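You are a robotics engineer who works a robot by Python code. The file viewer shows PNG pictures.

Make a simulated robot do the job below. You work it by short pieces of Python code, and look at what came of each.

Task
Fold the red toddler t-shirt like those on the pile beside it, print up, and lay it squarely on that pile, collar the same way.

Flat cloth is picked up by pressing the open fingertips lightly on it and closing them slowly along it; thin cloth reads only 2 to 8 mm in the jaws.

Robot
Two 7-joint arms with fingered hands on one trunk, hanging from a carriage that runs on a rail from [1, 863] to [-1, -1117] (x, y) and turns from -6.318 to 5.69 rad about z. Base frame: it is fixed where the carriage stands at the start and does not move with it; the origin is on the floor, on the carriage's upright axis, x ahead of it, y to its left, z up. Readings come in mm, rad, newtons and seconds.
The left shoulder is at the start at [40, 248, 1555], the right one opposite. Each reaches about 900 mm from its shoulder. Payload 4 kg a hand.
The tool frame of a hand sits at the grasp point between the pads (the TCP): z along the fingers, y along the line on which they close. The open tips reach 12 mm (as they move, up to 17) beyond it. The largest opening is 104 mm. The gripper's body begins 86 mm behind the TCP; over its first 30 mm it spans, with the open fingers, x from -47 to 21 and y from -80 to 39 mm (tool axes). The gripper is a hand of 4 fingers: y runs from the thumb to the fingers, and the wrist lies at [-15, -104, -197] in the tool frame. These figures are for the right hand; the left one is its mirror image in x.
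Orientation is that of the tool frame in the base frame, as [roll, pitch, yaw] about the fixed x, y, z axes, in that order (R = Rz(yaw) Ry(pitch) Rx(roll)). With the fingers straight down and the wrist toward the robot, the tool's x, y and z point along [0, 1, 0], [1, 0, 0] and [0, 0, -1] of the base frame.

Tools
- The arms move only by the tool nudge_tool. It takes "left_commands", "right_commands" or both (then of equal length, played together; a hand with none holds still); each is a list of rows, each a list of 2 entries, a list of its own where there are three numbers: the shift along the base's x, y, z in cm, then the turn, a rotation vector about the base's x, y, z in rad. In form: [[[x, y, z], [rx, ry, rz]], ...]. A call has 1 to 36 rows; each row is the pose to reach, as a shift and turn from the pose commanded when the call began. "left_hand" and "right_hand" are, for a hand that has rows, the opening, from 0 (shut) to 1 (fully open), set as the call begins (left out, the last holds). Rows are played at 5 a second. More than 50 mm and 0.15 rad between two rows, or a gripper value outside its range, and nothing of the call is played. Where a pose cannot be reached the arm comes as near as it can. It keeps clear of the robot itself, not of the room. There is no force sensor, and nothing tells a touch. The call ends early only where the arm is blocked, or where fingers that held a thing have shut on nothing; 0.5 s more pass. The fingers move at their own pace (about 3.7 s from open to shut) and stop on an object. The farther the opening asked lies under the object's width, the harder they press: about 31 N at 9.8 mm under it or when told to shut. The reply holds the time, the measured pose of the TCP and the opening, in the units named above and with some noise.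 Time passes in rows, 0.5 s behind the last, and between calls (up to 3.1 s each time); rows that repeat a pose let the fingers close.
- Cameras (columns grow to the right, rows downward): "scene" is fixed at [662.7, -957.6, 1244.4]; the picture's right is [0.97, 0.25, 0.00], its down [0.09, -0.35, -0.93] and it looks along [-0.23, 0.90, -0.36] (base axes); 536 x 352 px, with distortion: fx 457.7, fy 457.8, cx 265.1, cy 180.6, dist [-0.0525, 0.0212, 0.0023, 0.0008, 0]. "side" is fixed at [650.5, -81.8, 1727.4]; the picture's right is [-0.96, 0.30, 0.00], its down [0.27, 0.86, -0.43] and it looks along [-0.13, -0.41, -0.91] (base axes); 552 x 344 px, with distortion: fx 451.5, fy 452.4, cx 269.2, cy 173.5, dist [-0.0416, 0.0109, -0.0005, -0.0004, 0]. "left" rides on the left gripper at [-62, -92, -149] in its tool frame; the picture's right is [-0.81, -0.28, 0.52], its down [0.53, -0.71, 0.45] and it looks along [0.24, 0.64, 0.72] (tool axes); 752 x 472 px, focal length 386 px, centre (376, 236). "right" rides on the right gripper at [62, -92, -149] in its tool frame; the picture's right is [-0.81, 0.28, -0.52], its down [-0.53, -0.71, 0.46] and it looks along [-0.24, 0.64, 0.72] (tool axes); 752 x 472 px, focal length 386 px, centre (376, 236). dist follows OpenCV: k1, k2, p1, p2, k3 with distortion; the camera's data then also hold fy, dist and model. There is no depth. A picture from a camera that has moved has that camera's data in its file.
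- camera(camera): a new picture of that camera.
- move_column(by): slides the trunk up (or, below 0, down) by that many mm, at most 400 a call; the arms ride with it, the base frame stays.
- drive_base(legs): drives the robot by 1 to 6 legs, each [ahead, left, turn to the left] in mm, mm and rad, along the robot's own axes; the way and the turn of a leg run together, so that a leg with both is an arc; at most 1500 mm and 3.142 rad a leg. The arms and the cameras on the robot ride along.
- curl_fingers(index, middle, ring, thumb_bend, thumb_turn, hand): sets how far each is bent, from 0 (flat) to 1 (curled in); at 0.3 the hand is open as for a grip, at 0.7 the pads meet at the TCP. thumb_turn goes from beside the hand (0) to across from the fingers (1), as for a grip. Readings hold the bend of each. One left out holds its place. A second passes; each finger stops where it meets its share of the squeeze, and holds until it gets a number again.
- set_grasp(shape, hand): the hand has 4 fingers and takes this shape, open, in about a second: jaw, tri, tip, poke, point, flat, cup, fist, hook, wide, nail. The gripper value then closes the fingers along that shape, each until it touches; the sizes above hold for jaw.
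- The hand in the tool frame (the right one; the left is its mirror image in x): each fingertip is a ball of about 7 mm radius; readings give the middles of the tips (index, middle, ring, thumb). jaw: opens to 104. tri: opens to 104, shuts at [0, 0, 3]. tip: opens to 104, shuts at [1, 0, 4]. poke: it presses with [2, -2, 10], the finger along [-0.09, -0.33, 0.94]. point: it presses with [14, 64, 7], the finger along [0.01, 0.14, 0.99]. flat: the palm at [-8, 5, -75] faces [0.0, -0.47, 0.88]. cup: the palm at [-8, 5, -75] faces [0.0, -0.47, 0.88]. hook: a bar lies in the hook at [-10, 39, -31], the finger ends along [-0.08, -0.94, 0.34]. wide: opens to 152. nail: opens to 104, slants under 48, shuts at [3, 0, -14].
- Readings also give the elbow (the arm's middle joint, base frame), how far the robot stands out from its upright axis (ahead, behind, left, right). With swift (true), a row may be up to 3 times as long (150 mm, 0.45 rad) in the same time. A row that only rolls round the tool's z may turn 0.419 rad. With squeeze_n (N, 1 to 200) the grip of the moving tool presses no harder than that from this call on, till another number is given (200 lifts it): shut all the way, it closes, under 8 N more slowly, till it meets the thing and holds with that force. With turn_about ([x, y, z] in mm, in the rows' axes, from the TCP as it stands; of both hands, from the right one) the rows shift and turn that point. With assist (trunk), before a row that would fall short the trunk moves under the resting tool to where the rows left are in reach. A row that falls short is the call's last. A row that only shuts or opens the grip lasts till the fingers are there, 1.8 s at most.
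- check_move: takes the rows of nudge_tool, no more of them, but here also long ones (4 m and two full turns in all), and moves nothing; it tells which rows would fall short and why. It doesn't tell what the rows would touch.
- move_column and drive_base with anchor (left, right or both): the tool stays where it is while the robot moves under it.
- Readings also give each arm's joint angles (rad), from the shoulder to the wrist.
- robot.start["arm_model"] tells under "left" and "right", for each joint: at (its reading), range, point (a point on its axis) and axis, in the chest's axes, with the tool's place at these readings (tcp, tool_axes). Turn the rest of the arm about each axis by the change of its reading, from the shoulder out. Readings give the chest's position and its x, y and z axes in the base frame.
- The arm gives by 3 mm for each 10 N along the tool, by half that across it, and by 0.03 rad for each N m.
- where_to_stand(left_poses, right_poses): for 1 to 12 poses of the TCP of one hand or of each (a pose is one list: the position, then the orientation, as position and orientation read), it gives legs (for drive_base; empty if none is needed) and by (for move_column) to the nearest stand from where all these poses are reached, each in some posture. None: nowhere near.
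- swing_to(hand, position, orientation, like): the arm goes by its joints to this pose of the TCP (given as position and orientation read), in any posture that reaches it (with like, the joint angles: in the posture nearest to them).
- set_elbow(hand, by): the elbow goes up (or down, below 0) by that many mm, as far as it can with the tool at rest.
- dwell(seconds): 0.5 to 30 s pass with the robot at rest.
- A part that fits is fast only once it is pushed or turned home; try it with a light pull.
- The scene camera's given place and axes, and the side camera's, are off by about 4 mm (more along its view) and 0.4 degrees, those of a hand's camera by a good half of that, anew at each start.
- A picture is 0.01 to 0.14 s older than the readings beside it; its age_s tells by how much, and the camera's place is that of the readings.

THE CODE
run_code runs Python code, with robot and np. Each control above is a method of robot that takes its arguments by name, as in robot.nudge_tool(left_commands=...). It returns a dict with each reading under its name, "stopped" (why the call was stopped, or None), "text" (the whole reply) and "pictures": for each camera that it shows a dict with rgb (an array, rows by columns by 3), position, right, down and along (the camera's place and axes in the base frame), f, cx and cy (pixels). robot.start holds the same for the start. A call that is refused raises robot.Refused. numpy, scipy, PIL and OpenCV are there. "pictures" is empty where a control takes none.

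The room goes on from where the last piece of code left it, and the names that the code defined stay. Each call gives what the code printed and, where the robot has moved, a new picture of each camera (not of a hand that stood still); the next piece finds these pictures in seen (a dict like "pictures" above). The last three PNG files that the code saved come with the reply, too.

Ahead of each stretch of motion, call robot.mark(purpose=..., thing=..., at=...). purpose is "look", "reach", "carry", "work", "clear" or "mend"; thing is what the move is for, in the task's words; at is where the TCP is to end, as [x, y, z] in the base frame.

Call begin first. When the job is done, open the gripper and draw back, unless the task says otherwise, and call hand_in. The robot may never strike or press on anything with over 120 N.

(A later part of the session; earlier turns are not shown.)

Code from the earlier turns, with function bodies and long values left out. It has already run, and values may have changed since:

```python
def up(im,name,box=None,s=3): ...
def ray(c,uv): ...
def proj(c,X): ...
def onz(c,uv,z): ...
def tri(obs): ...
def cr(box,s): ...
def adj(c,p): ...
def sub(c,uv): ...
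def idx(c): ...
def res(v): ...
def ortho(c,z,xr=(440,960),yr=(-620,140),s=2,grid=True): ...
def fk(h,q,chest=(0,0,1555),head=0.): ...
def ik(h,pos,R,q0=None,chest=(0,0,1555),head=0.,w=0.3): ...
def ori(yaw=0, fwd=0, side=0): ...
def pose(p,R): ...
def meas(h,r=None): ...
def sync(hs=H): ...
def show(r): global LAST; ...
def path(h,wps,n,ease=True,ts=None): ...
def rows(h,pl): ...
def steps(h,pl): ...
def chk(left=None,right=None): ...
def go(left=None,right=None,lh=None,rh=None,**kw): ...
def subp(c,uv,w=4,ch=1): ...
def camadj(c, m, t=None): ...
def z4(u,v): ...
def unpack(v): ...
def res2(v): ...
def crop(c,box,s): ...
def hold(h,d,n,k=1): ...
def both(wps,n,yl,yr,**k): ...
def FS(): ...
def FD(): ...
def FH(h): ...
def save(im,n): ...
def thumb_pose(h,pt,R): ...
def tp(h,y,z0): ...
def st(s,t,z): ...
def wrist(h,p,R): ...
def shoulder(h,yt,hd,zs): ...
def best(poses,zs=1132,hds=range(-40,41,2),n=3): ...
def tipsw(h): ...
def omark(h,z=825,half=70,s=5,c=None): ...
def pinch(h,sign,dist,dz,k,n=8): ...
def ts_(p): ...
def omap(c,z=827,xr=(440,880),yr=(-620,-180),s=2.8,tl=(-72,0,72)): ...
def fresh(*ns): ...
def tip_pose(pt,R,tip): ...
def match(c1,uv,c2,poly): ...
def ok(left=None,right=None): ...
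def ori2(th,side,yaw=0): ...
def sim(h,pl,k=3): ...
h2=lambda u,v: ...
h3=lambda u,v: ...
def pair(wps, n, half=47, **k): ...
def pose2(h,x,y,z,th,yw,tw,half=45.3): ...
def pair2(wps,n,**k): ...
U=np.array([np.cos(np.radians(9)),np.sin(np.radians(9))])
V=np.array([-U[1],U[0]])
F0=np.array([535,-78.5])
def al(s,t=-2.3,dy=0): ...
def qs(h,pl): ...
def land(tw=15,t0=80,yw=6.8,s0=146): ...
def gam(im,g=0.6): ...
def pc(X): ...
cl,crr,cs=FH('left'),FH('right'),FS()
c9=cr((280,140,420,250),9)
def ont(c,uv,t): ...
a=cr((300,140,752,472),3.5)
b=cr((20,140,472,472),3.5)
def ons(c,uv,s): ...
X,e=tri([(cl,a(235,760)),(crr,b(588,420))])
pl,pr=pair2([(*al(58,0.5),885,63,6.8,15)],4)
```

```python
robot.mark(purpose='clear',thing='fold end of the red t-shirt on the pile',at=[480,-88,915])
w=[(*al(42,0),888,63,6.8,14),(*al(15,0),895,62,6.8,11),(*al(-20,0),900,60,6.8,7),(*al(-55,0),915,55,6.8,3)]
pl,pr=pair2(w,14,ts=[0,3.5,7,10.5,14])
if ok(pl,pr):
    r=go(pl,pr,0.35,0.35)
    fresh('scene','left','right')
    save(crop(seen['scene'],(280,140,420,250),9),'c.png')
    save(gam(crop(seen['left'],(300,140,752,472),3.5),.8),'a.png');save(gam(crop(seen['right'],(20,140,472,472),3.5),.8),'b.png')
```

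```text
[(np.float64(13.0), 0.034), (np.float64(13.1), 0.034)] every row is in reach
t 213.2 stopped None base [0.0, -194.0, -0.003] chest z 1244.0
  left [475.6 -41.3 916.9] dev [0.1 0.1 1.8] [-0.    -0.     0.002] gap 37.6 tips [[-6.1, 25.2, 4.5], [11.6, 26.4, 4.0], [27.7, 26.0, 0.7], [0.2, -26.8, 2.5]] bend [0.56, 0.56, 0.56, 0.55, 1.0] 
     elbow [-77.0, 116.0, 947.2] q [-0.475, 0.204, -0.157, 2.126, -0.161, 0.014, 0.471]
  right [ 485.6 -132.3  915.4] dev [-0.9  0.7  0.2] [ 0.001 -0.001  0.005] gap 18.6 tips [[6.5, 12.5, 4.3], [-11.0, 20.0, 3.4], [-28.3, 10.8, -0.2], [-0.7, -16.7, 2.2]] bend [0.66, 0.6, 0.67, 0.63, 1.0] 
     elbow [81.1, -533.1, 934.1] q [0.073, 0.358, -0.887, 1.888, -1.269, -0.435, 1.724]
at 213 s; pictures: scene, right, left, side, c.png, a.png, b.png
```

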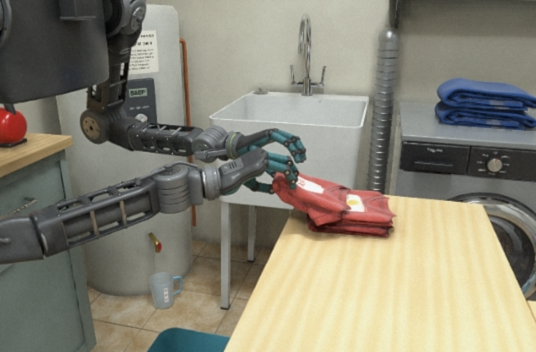

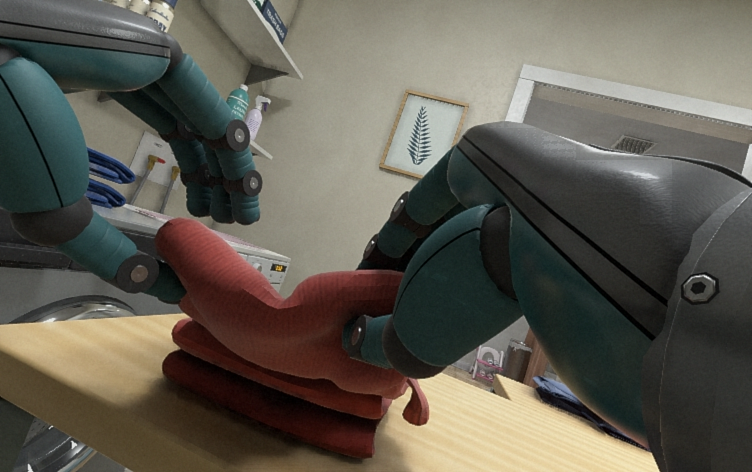

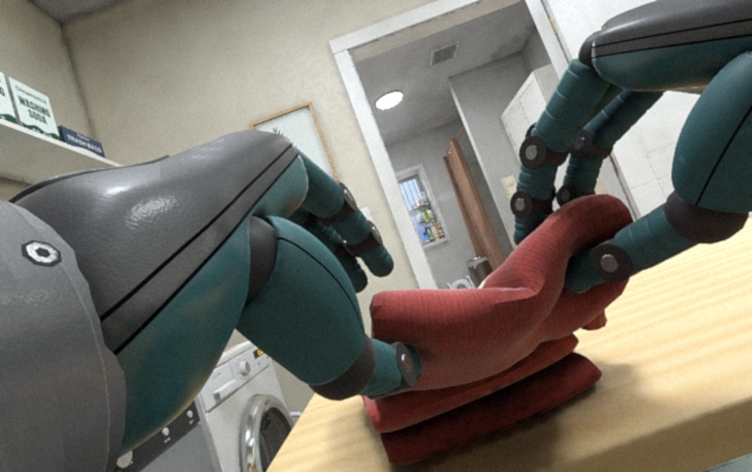

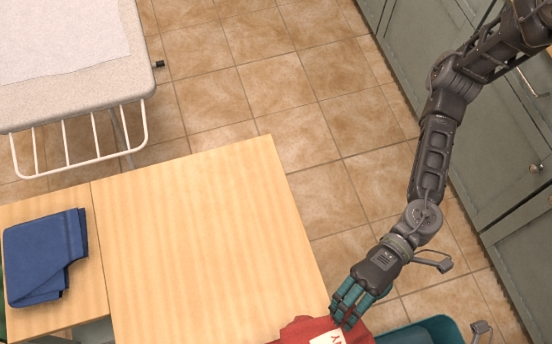

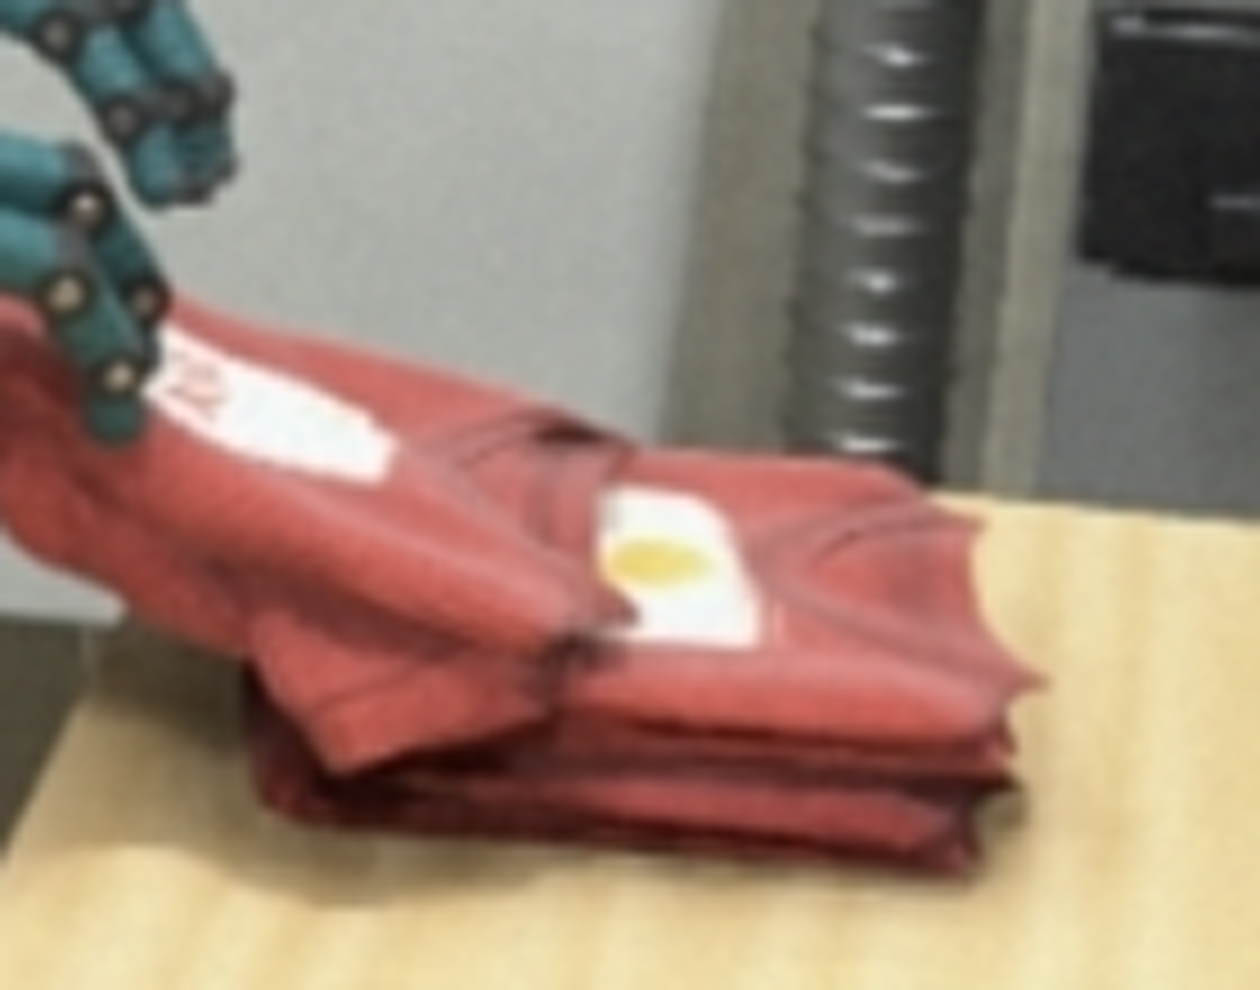

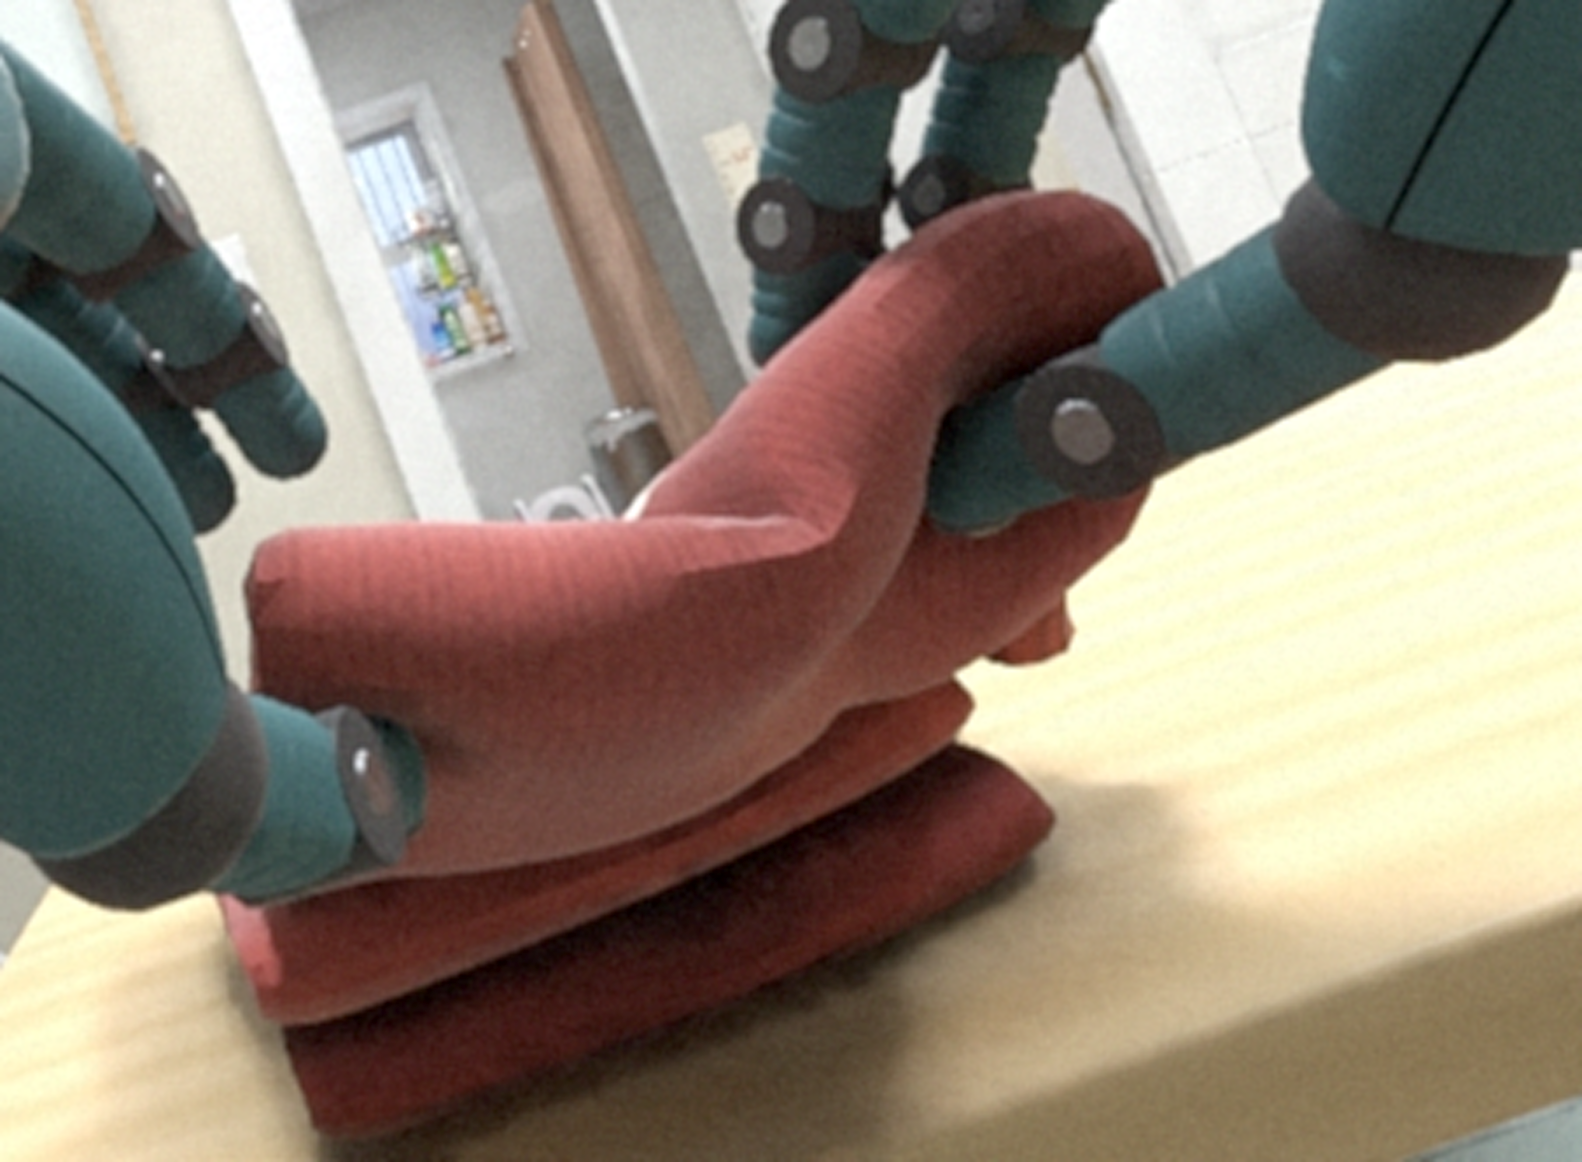

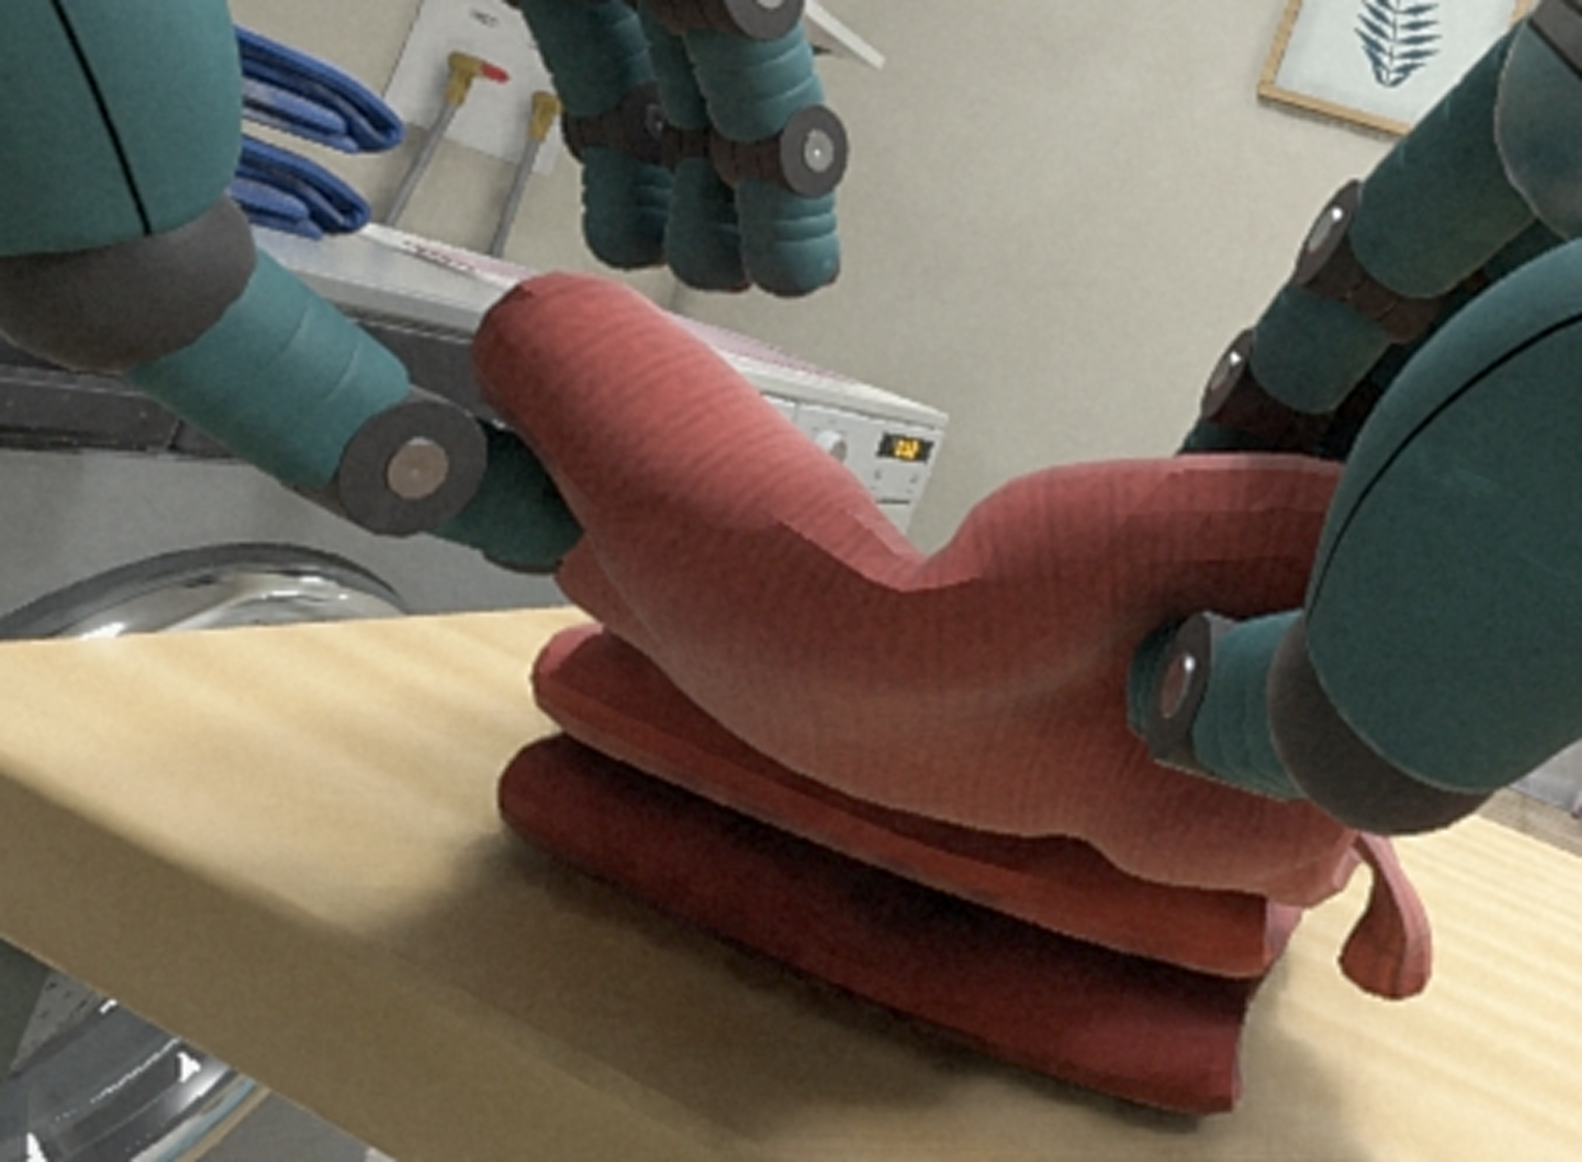

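```python
z=[[[0,0,0],[0,0,0]]]
r=robot.check_move(left_commands=z,right_commands=z);print(r['text'])
fresh('scene','left','right','side')
save(crop(seen['scene'],(230,125,370,245),9),'c.png')
save(gam(crop(seen['left'],(300,140,752,472),3.5),.8),'a.png');save(gam(crop(seen['right'],(20,140,472,472),3.5),.8),'b.png')
print([pc(t) for t in tipsw('left')],[pc(t) for t in tipsw('right')])
```

```text
every row is in reach
left fingertips at the last pose, as now bent (base frame): [[491.0, -49.0, 936.0], [496.0, -33.0, 934.0], [498.0, -15.0, 932.0], [462.0, -44.0, 893.0]]
right fingertips at the last pose, as now bent (base frame): [[492.0, -124.0, 924.0], [505.0, -138.0, 927.0], [505.0, -155.0, 919.0], [478.0, -133.0, 901.0]]
[array([-38.,  37., 936.]), array([-30.,  53., 934.]), array([-27.,  69., 932.]), array([-66.,  47., 894.])] [array([-49., -37., 925.]), array([-40., -54., 928.]), array([-42., -71., 919.]), array([-65., -46., 900.])]
at 213 s; pictures: scene, side, c.png, a.png, b.png
```

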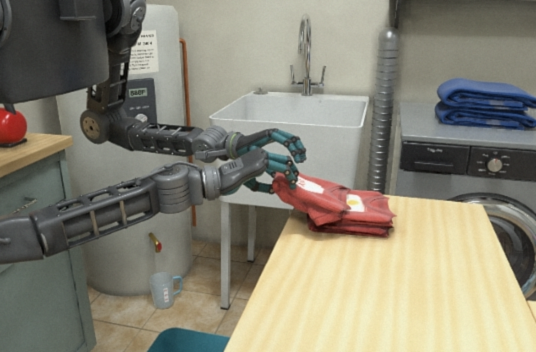

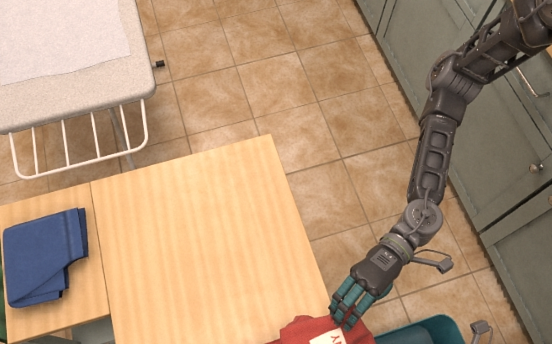

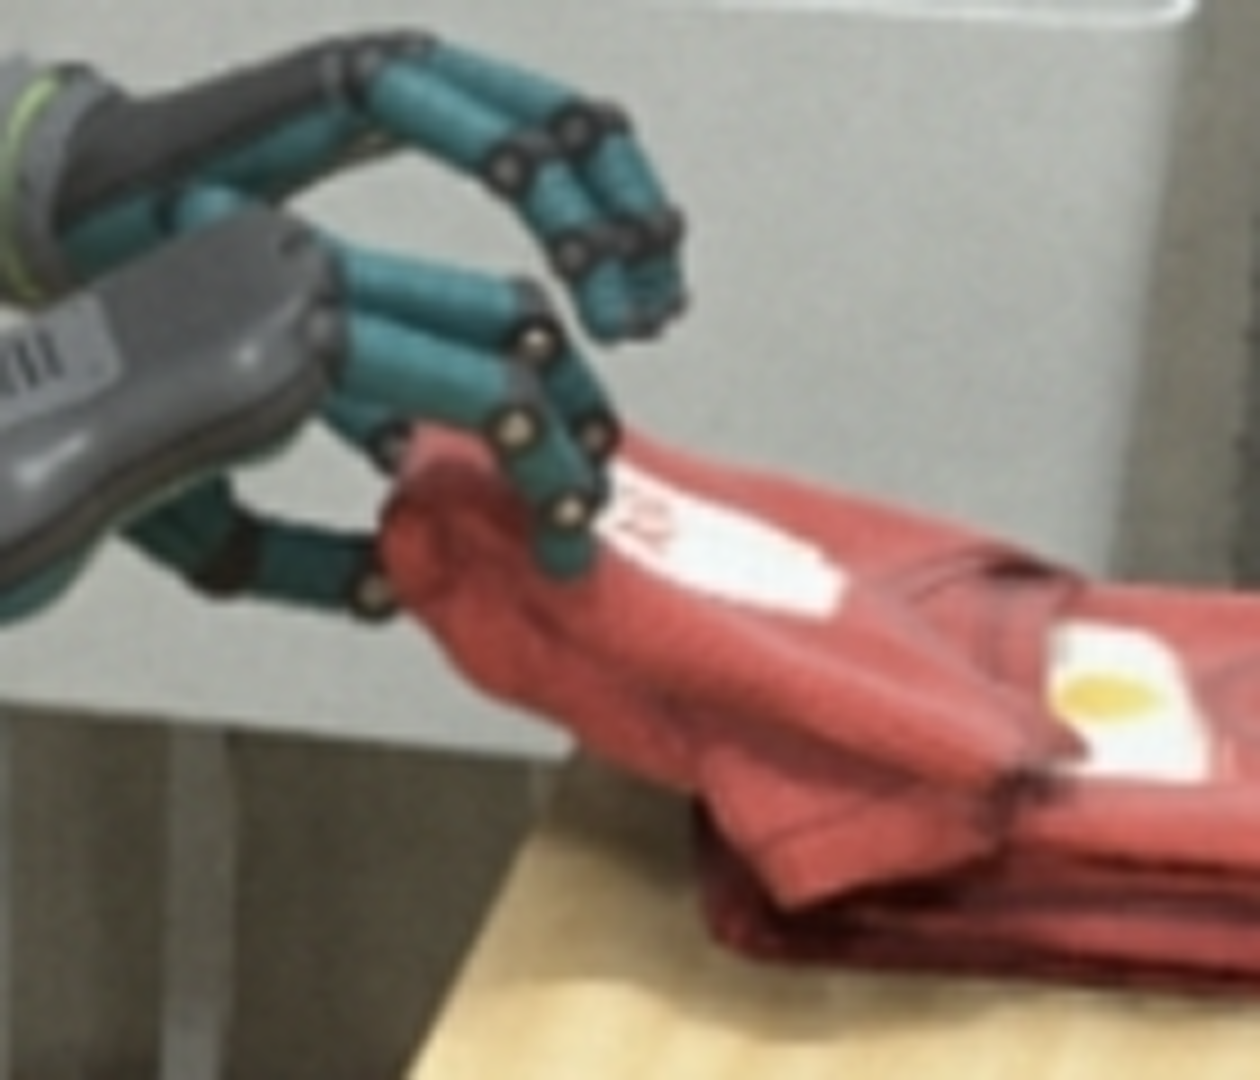

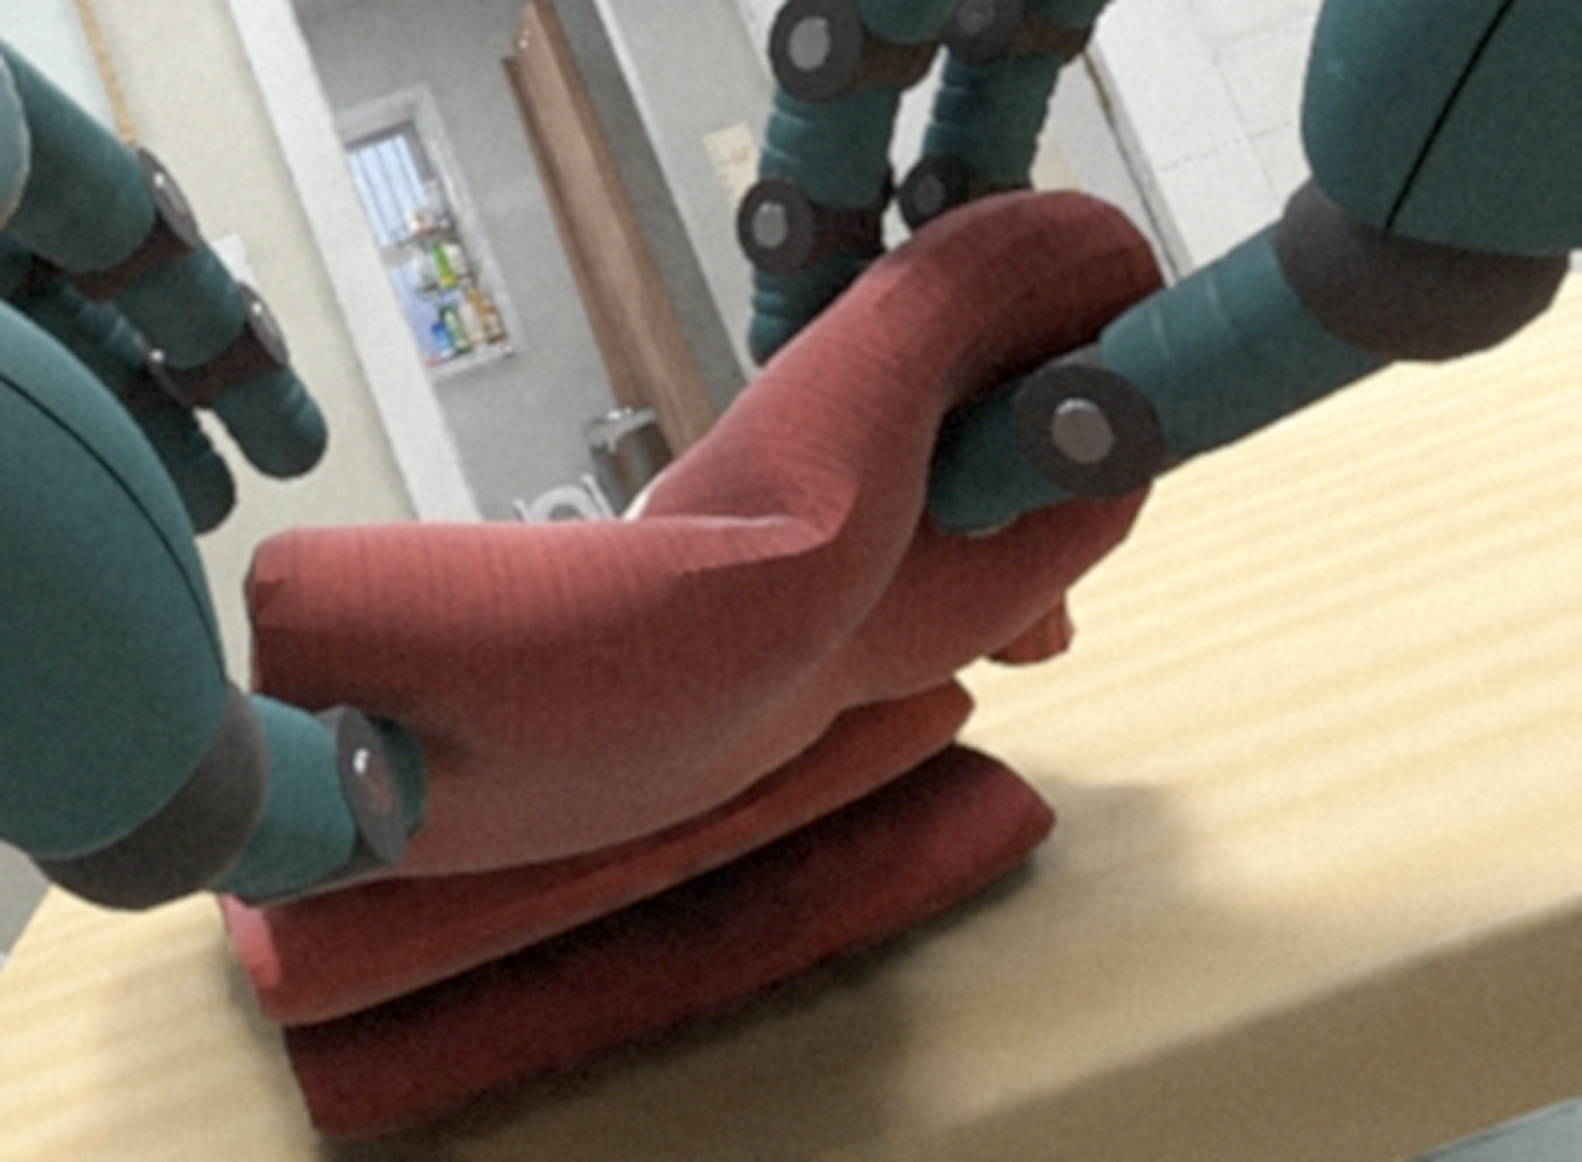

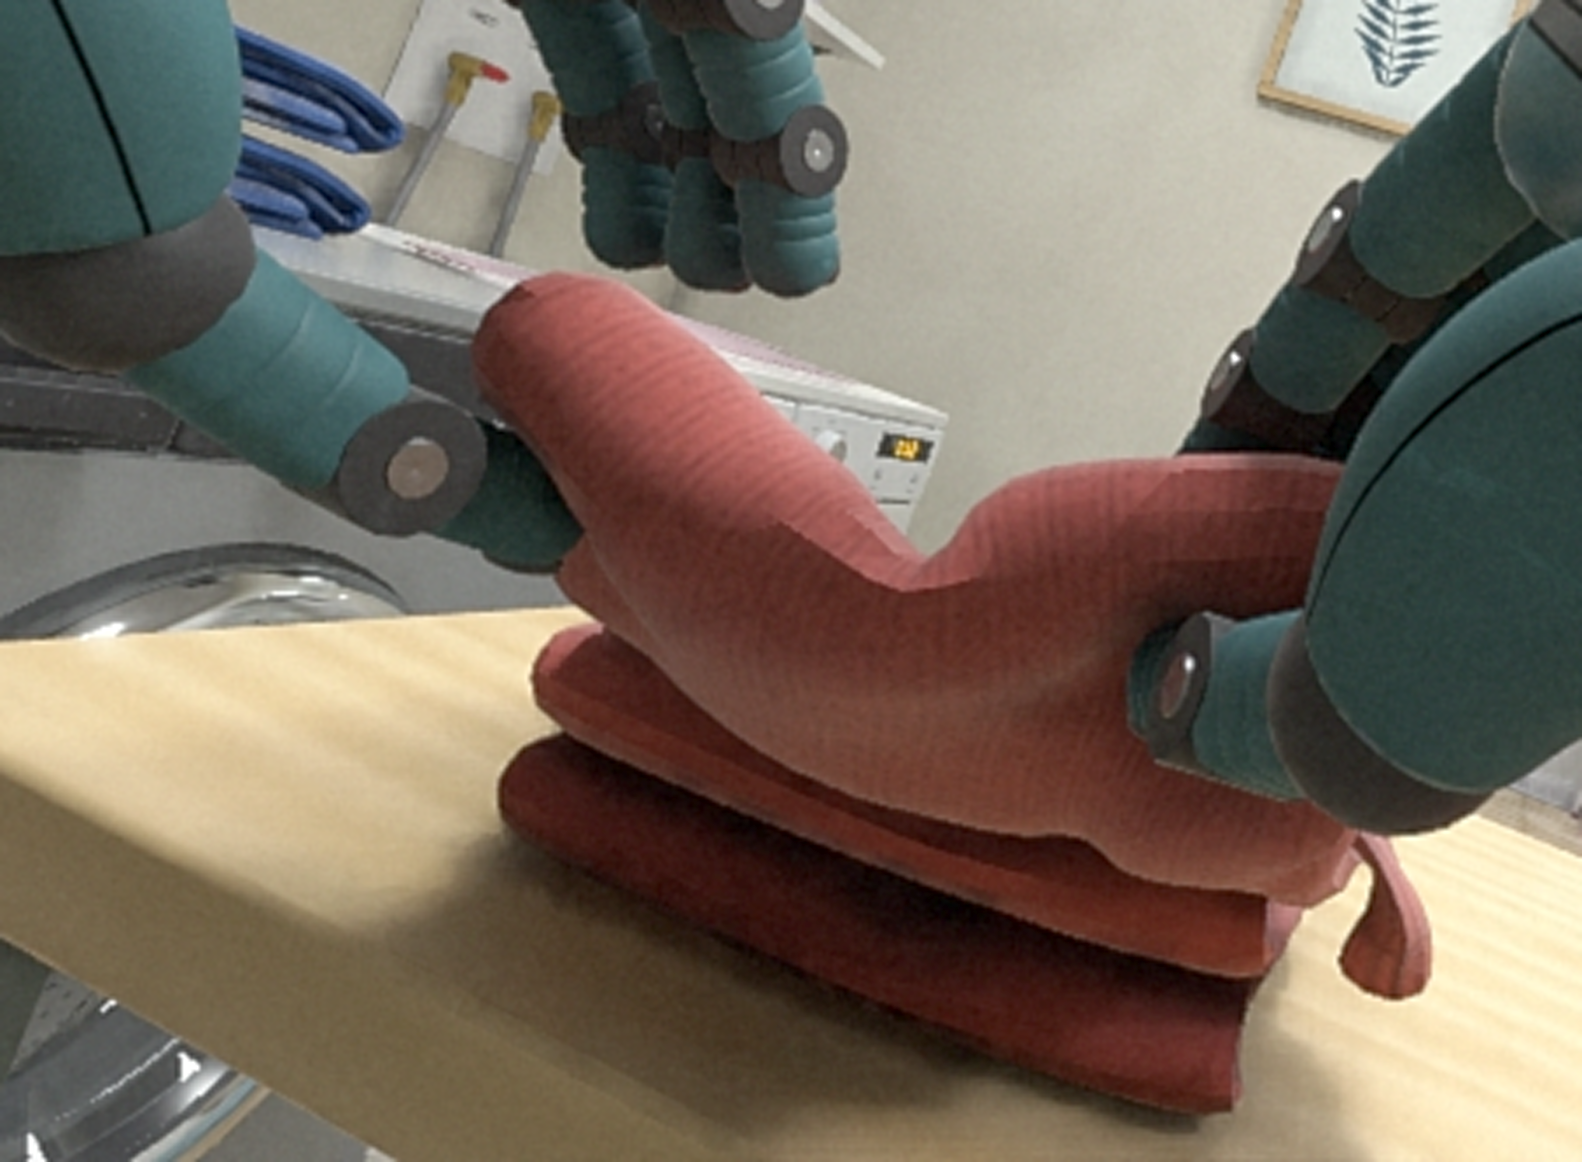

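```python
cl,crr,cs,cd=FH('left'),FH('right'),FS(),FD();c9=cr((230,125,370,245),9)
for n,u,v in [('L corner top',(262,545),(535,280)),('L corner mid',(248,590),(478,325)),('V',(828,535),(905,588)),('crease end',(682,570),(780,520)),('flap tip',(1045,660),(1395,997)),('Lthumb joint',(365,760),(418,465))]:
    X,e=tri([(cl,a(*u)),(crr,b(*v))]);print(n,pc(X),e)
X,e=tri([(cl,a(1160,270)),(cs,c9(385,530))]);print('R corner',pc(X),e)
X,e=tri([(crr,b(1395,997)),(cs,c9(792,908))]);print('flap tip',pc(X),e)
print('Rtip',[ont(cs,c9(1088,752),t) for t in (-30,-45)],'Ltip',[ont(cs,c9(1085,582),t) for t in (30,45)],'TR',ont(cs,c9(835,617),-45))
save(crop(seen['side'],(250,280,400,344),10),'a.png')
im=ortho(cd,890,(420,680),(-220,-60),5);save(im,'b.png')
```

```text
L corner top [-77.  49. 923.] [2.7, 2.7]
L corner mid [-79.  53. 917.] [4.3, 4.3]
V [-88. -12. 904.] [1.1, 1.1]
crease end [-86.   5. 906.] [1.2, 1.2]
flap tip [ 16. -97. 847.] [0.1, 0.1]
Lthumb joint [-87.  47. 899.] [2.2, 2.2]
R corner [-81. -69. 921.] [2.1, 2.1]
flap tip [  9. -96. 850.] [0.7, 0.7]
Rtip [array([ 76., -30., 861.]), array([ 74., -45., 867.])] Ltip [array([ 79.,  30., 878.]), array([ 80.,  45., 872.])] TR [ 17. -45. 897.]
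at 213 s; pictures: a.png, b.png
```

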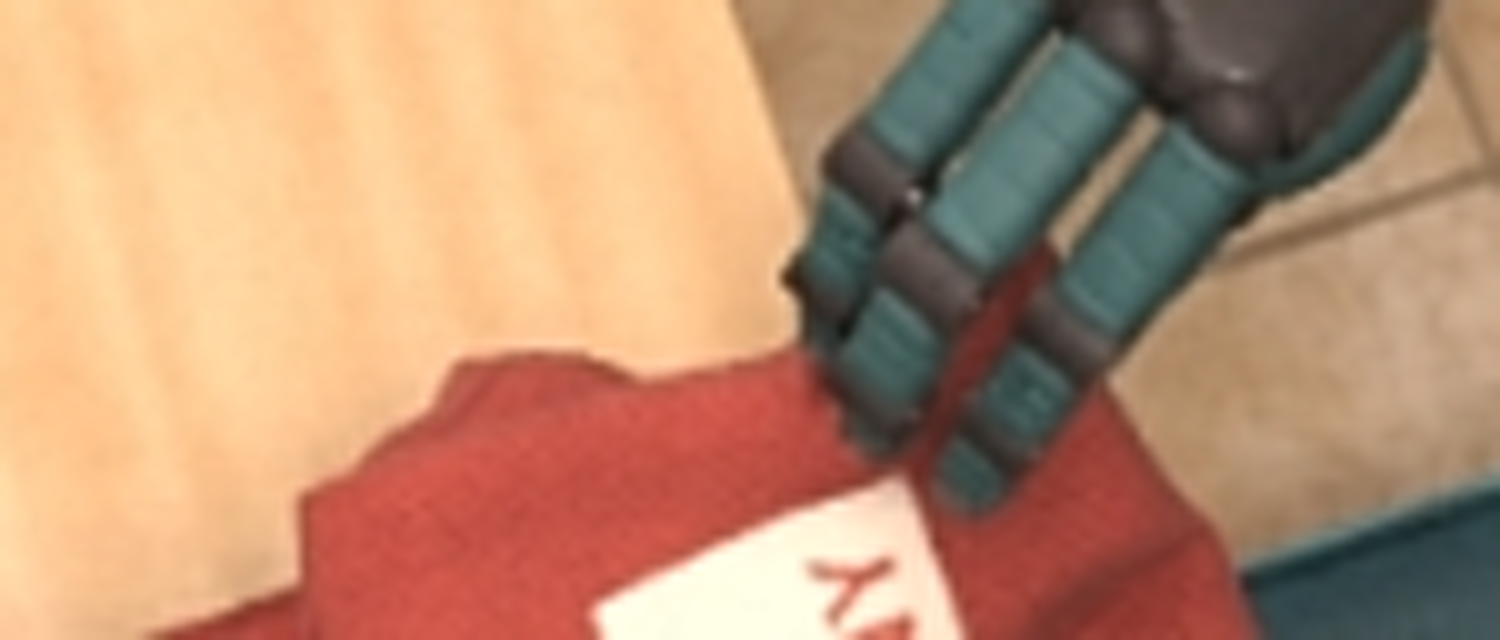

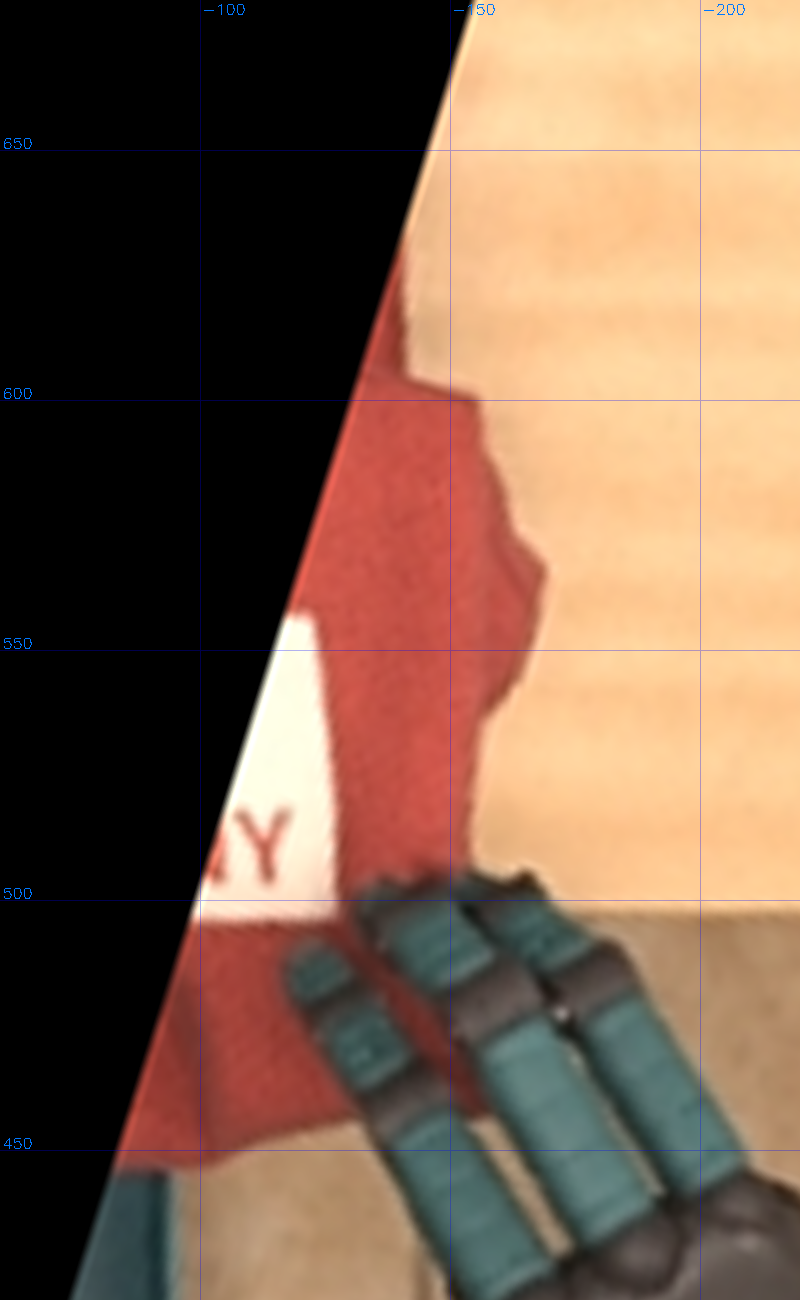

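```python
robot.mark(purpose='mend',thing='grip the fold end of the red t-shirt again',at=[486,-133,915])
pr=hold('right',[0,0,-1],6)
r=go(None,pr,None,0)
fresh('scene','left','right')
save(gam(crop(seen['left'],(300,140,752,472),3.5),.8),'a.png');save(gam(crop(seen['right'],(20,140,472,472),3.5),.8),'b.png')
print([pc(t) for t in tipsw('left')],[pc(t) for t in tipsw('right')])
```

```text
t 214.9 stopped None base [0.0, -194.0, -0.003] chest z 1244.0
  left [475.6 -41.3 916.8] dev [0.1 0.1 1.7] [-0.    -0.     0.002] gap 37.6 tips [[-6.1, 25.2, 4.5], [11.6, 26.4, 4.0], [27.7, 26.0, 0.7], [0.2, -26.8, 2.5]] bend [0.56, 0.56, 0.56, 0.55, 1.0] 
     elbow [-77.0, 116.0, 947.2] q [-0.475, 0.204, -0.157, 2.124, -0.159, 0.014, 0.473]
  right [ 485.4 -132.1  914.4] dev [-1.1  0.9  0.2] [ 0.001 -0.001  0.007] gap 6.1 tips [[5.6, 10.0, 5.1], [-11.2, 11.7, 1.8], [-27.8, 7.2, 0.3], [-0.1, -8.0, 2.0]] bend [0.67, 0.68, 0.7, 0.68, 1.0] 
     elbow [81.1, -533.1, 934.1] q [0.072, 0.356, -0.887, 1.885, -1.278, -0.433, 1.733]
[array([-38.,  37., 936.]), array([-30.,  53., 934.]), array([-27.,  69., 932.]), array([-66.,  47., 893.])] [array([-50., -38., 921.]), array([-46., -54., 921.]), array([-44., -70., 914.]), array([-60., -45., 907.])]
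at 215 s; pictures: scene, right, side, a.png, b.png
```

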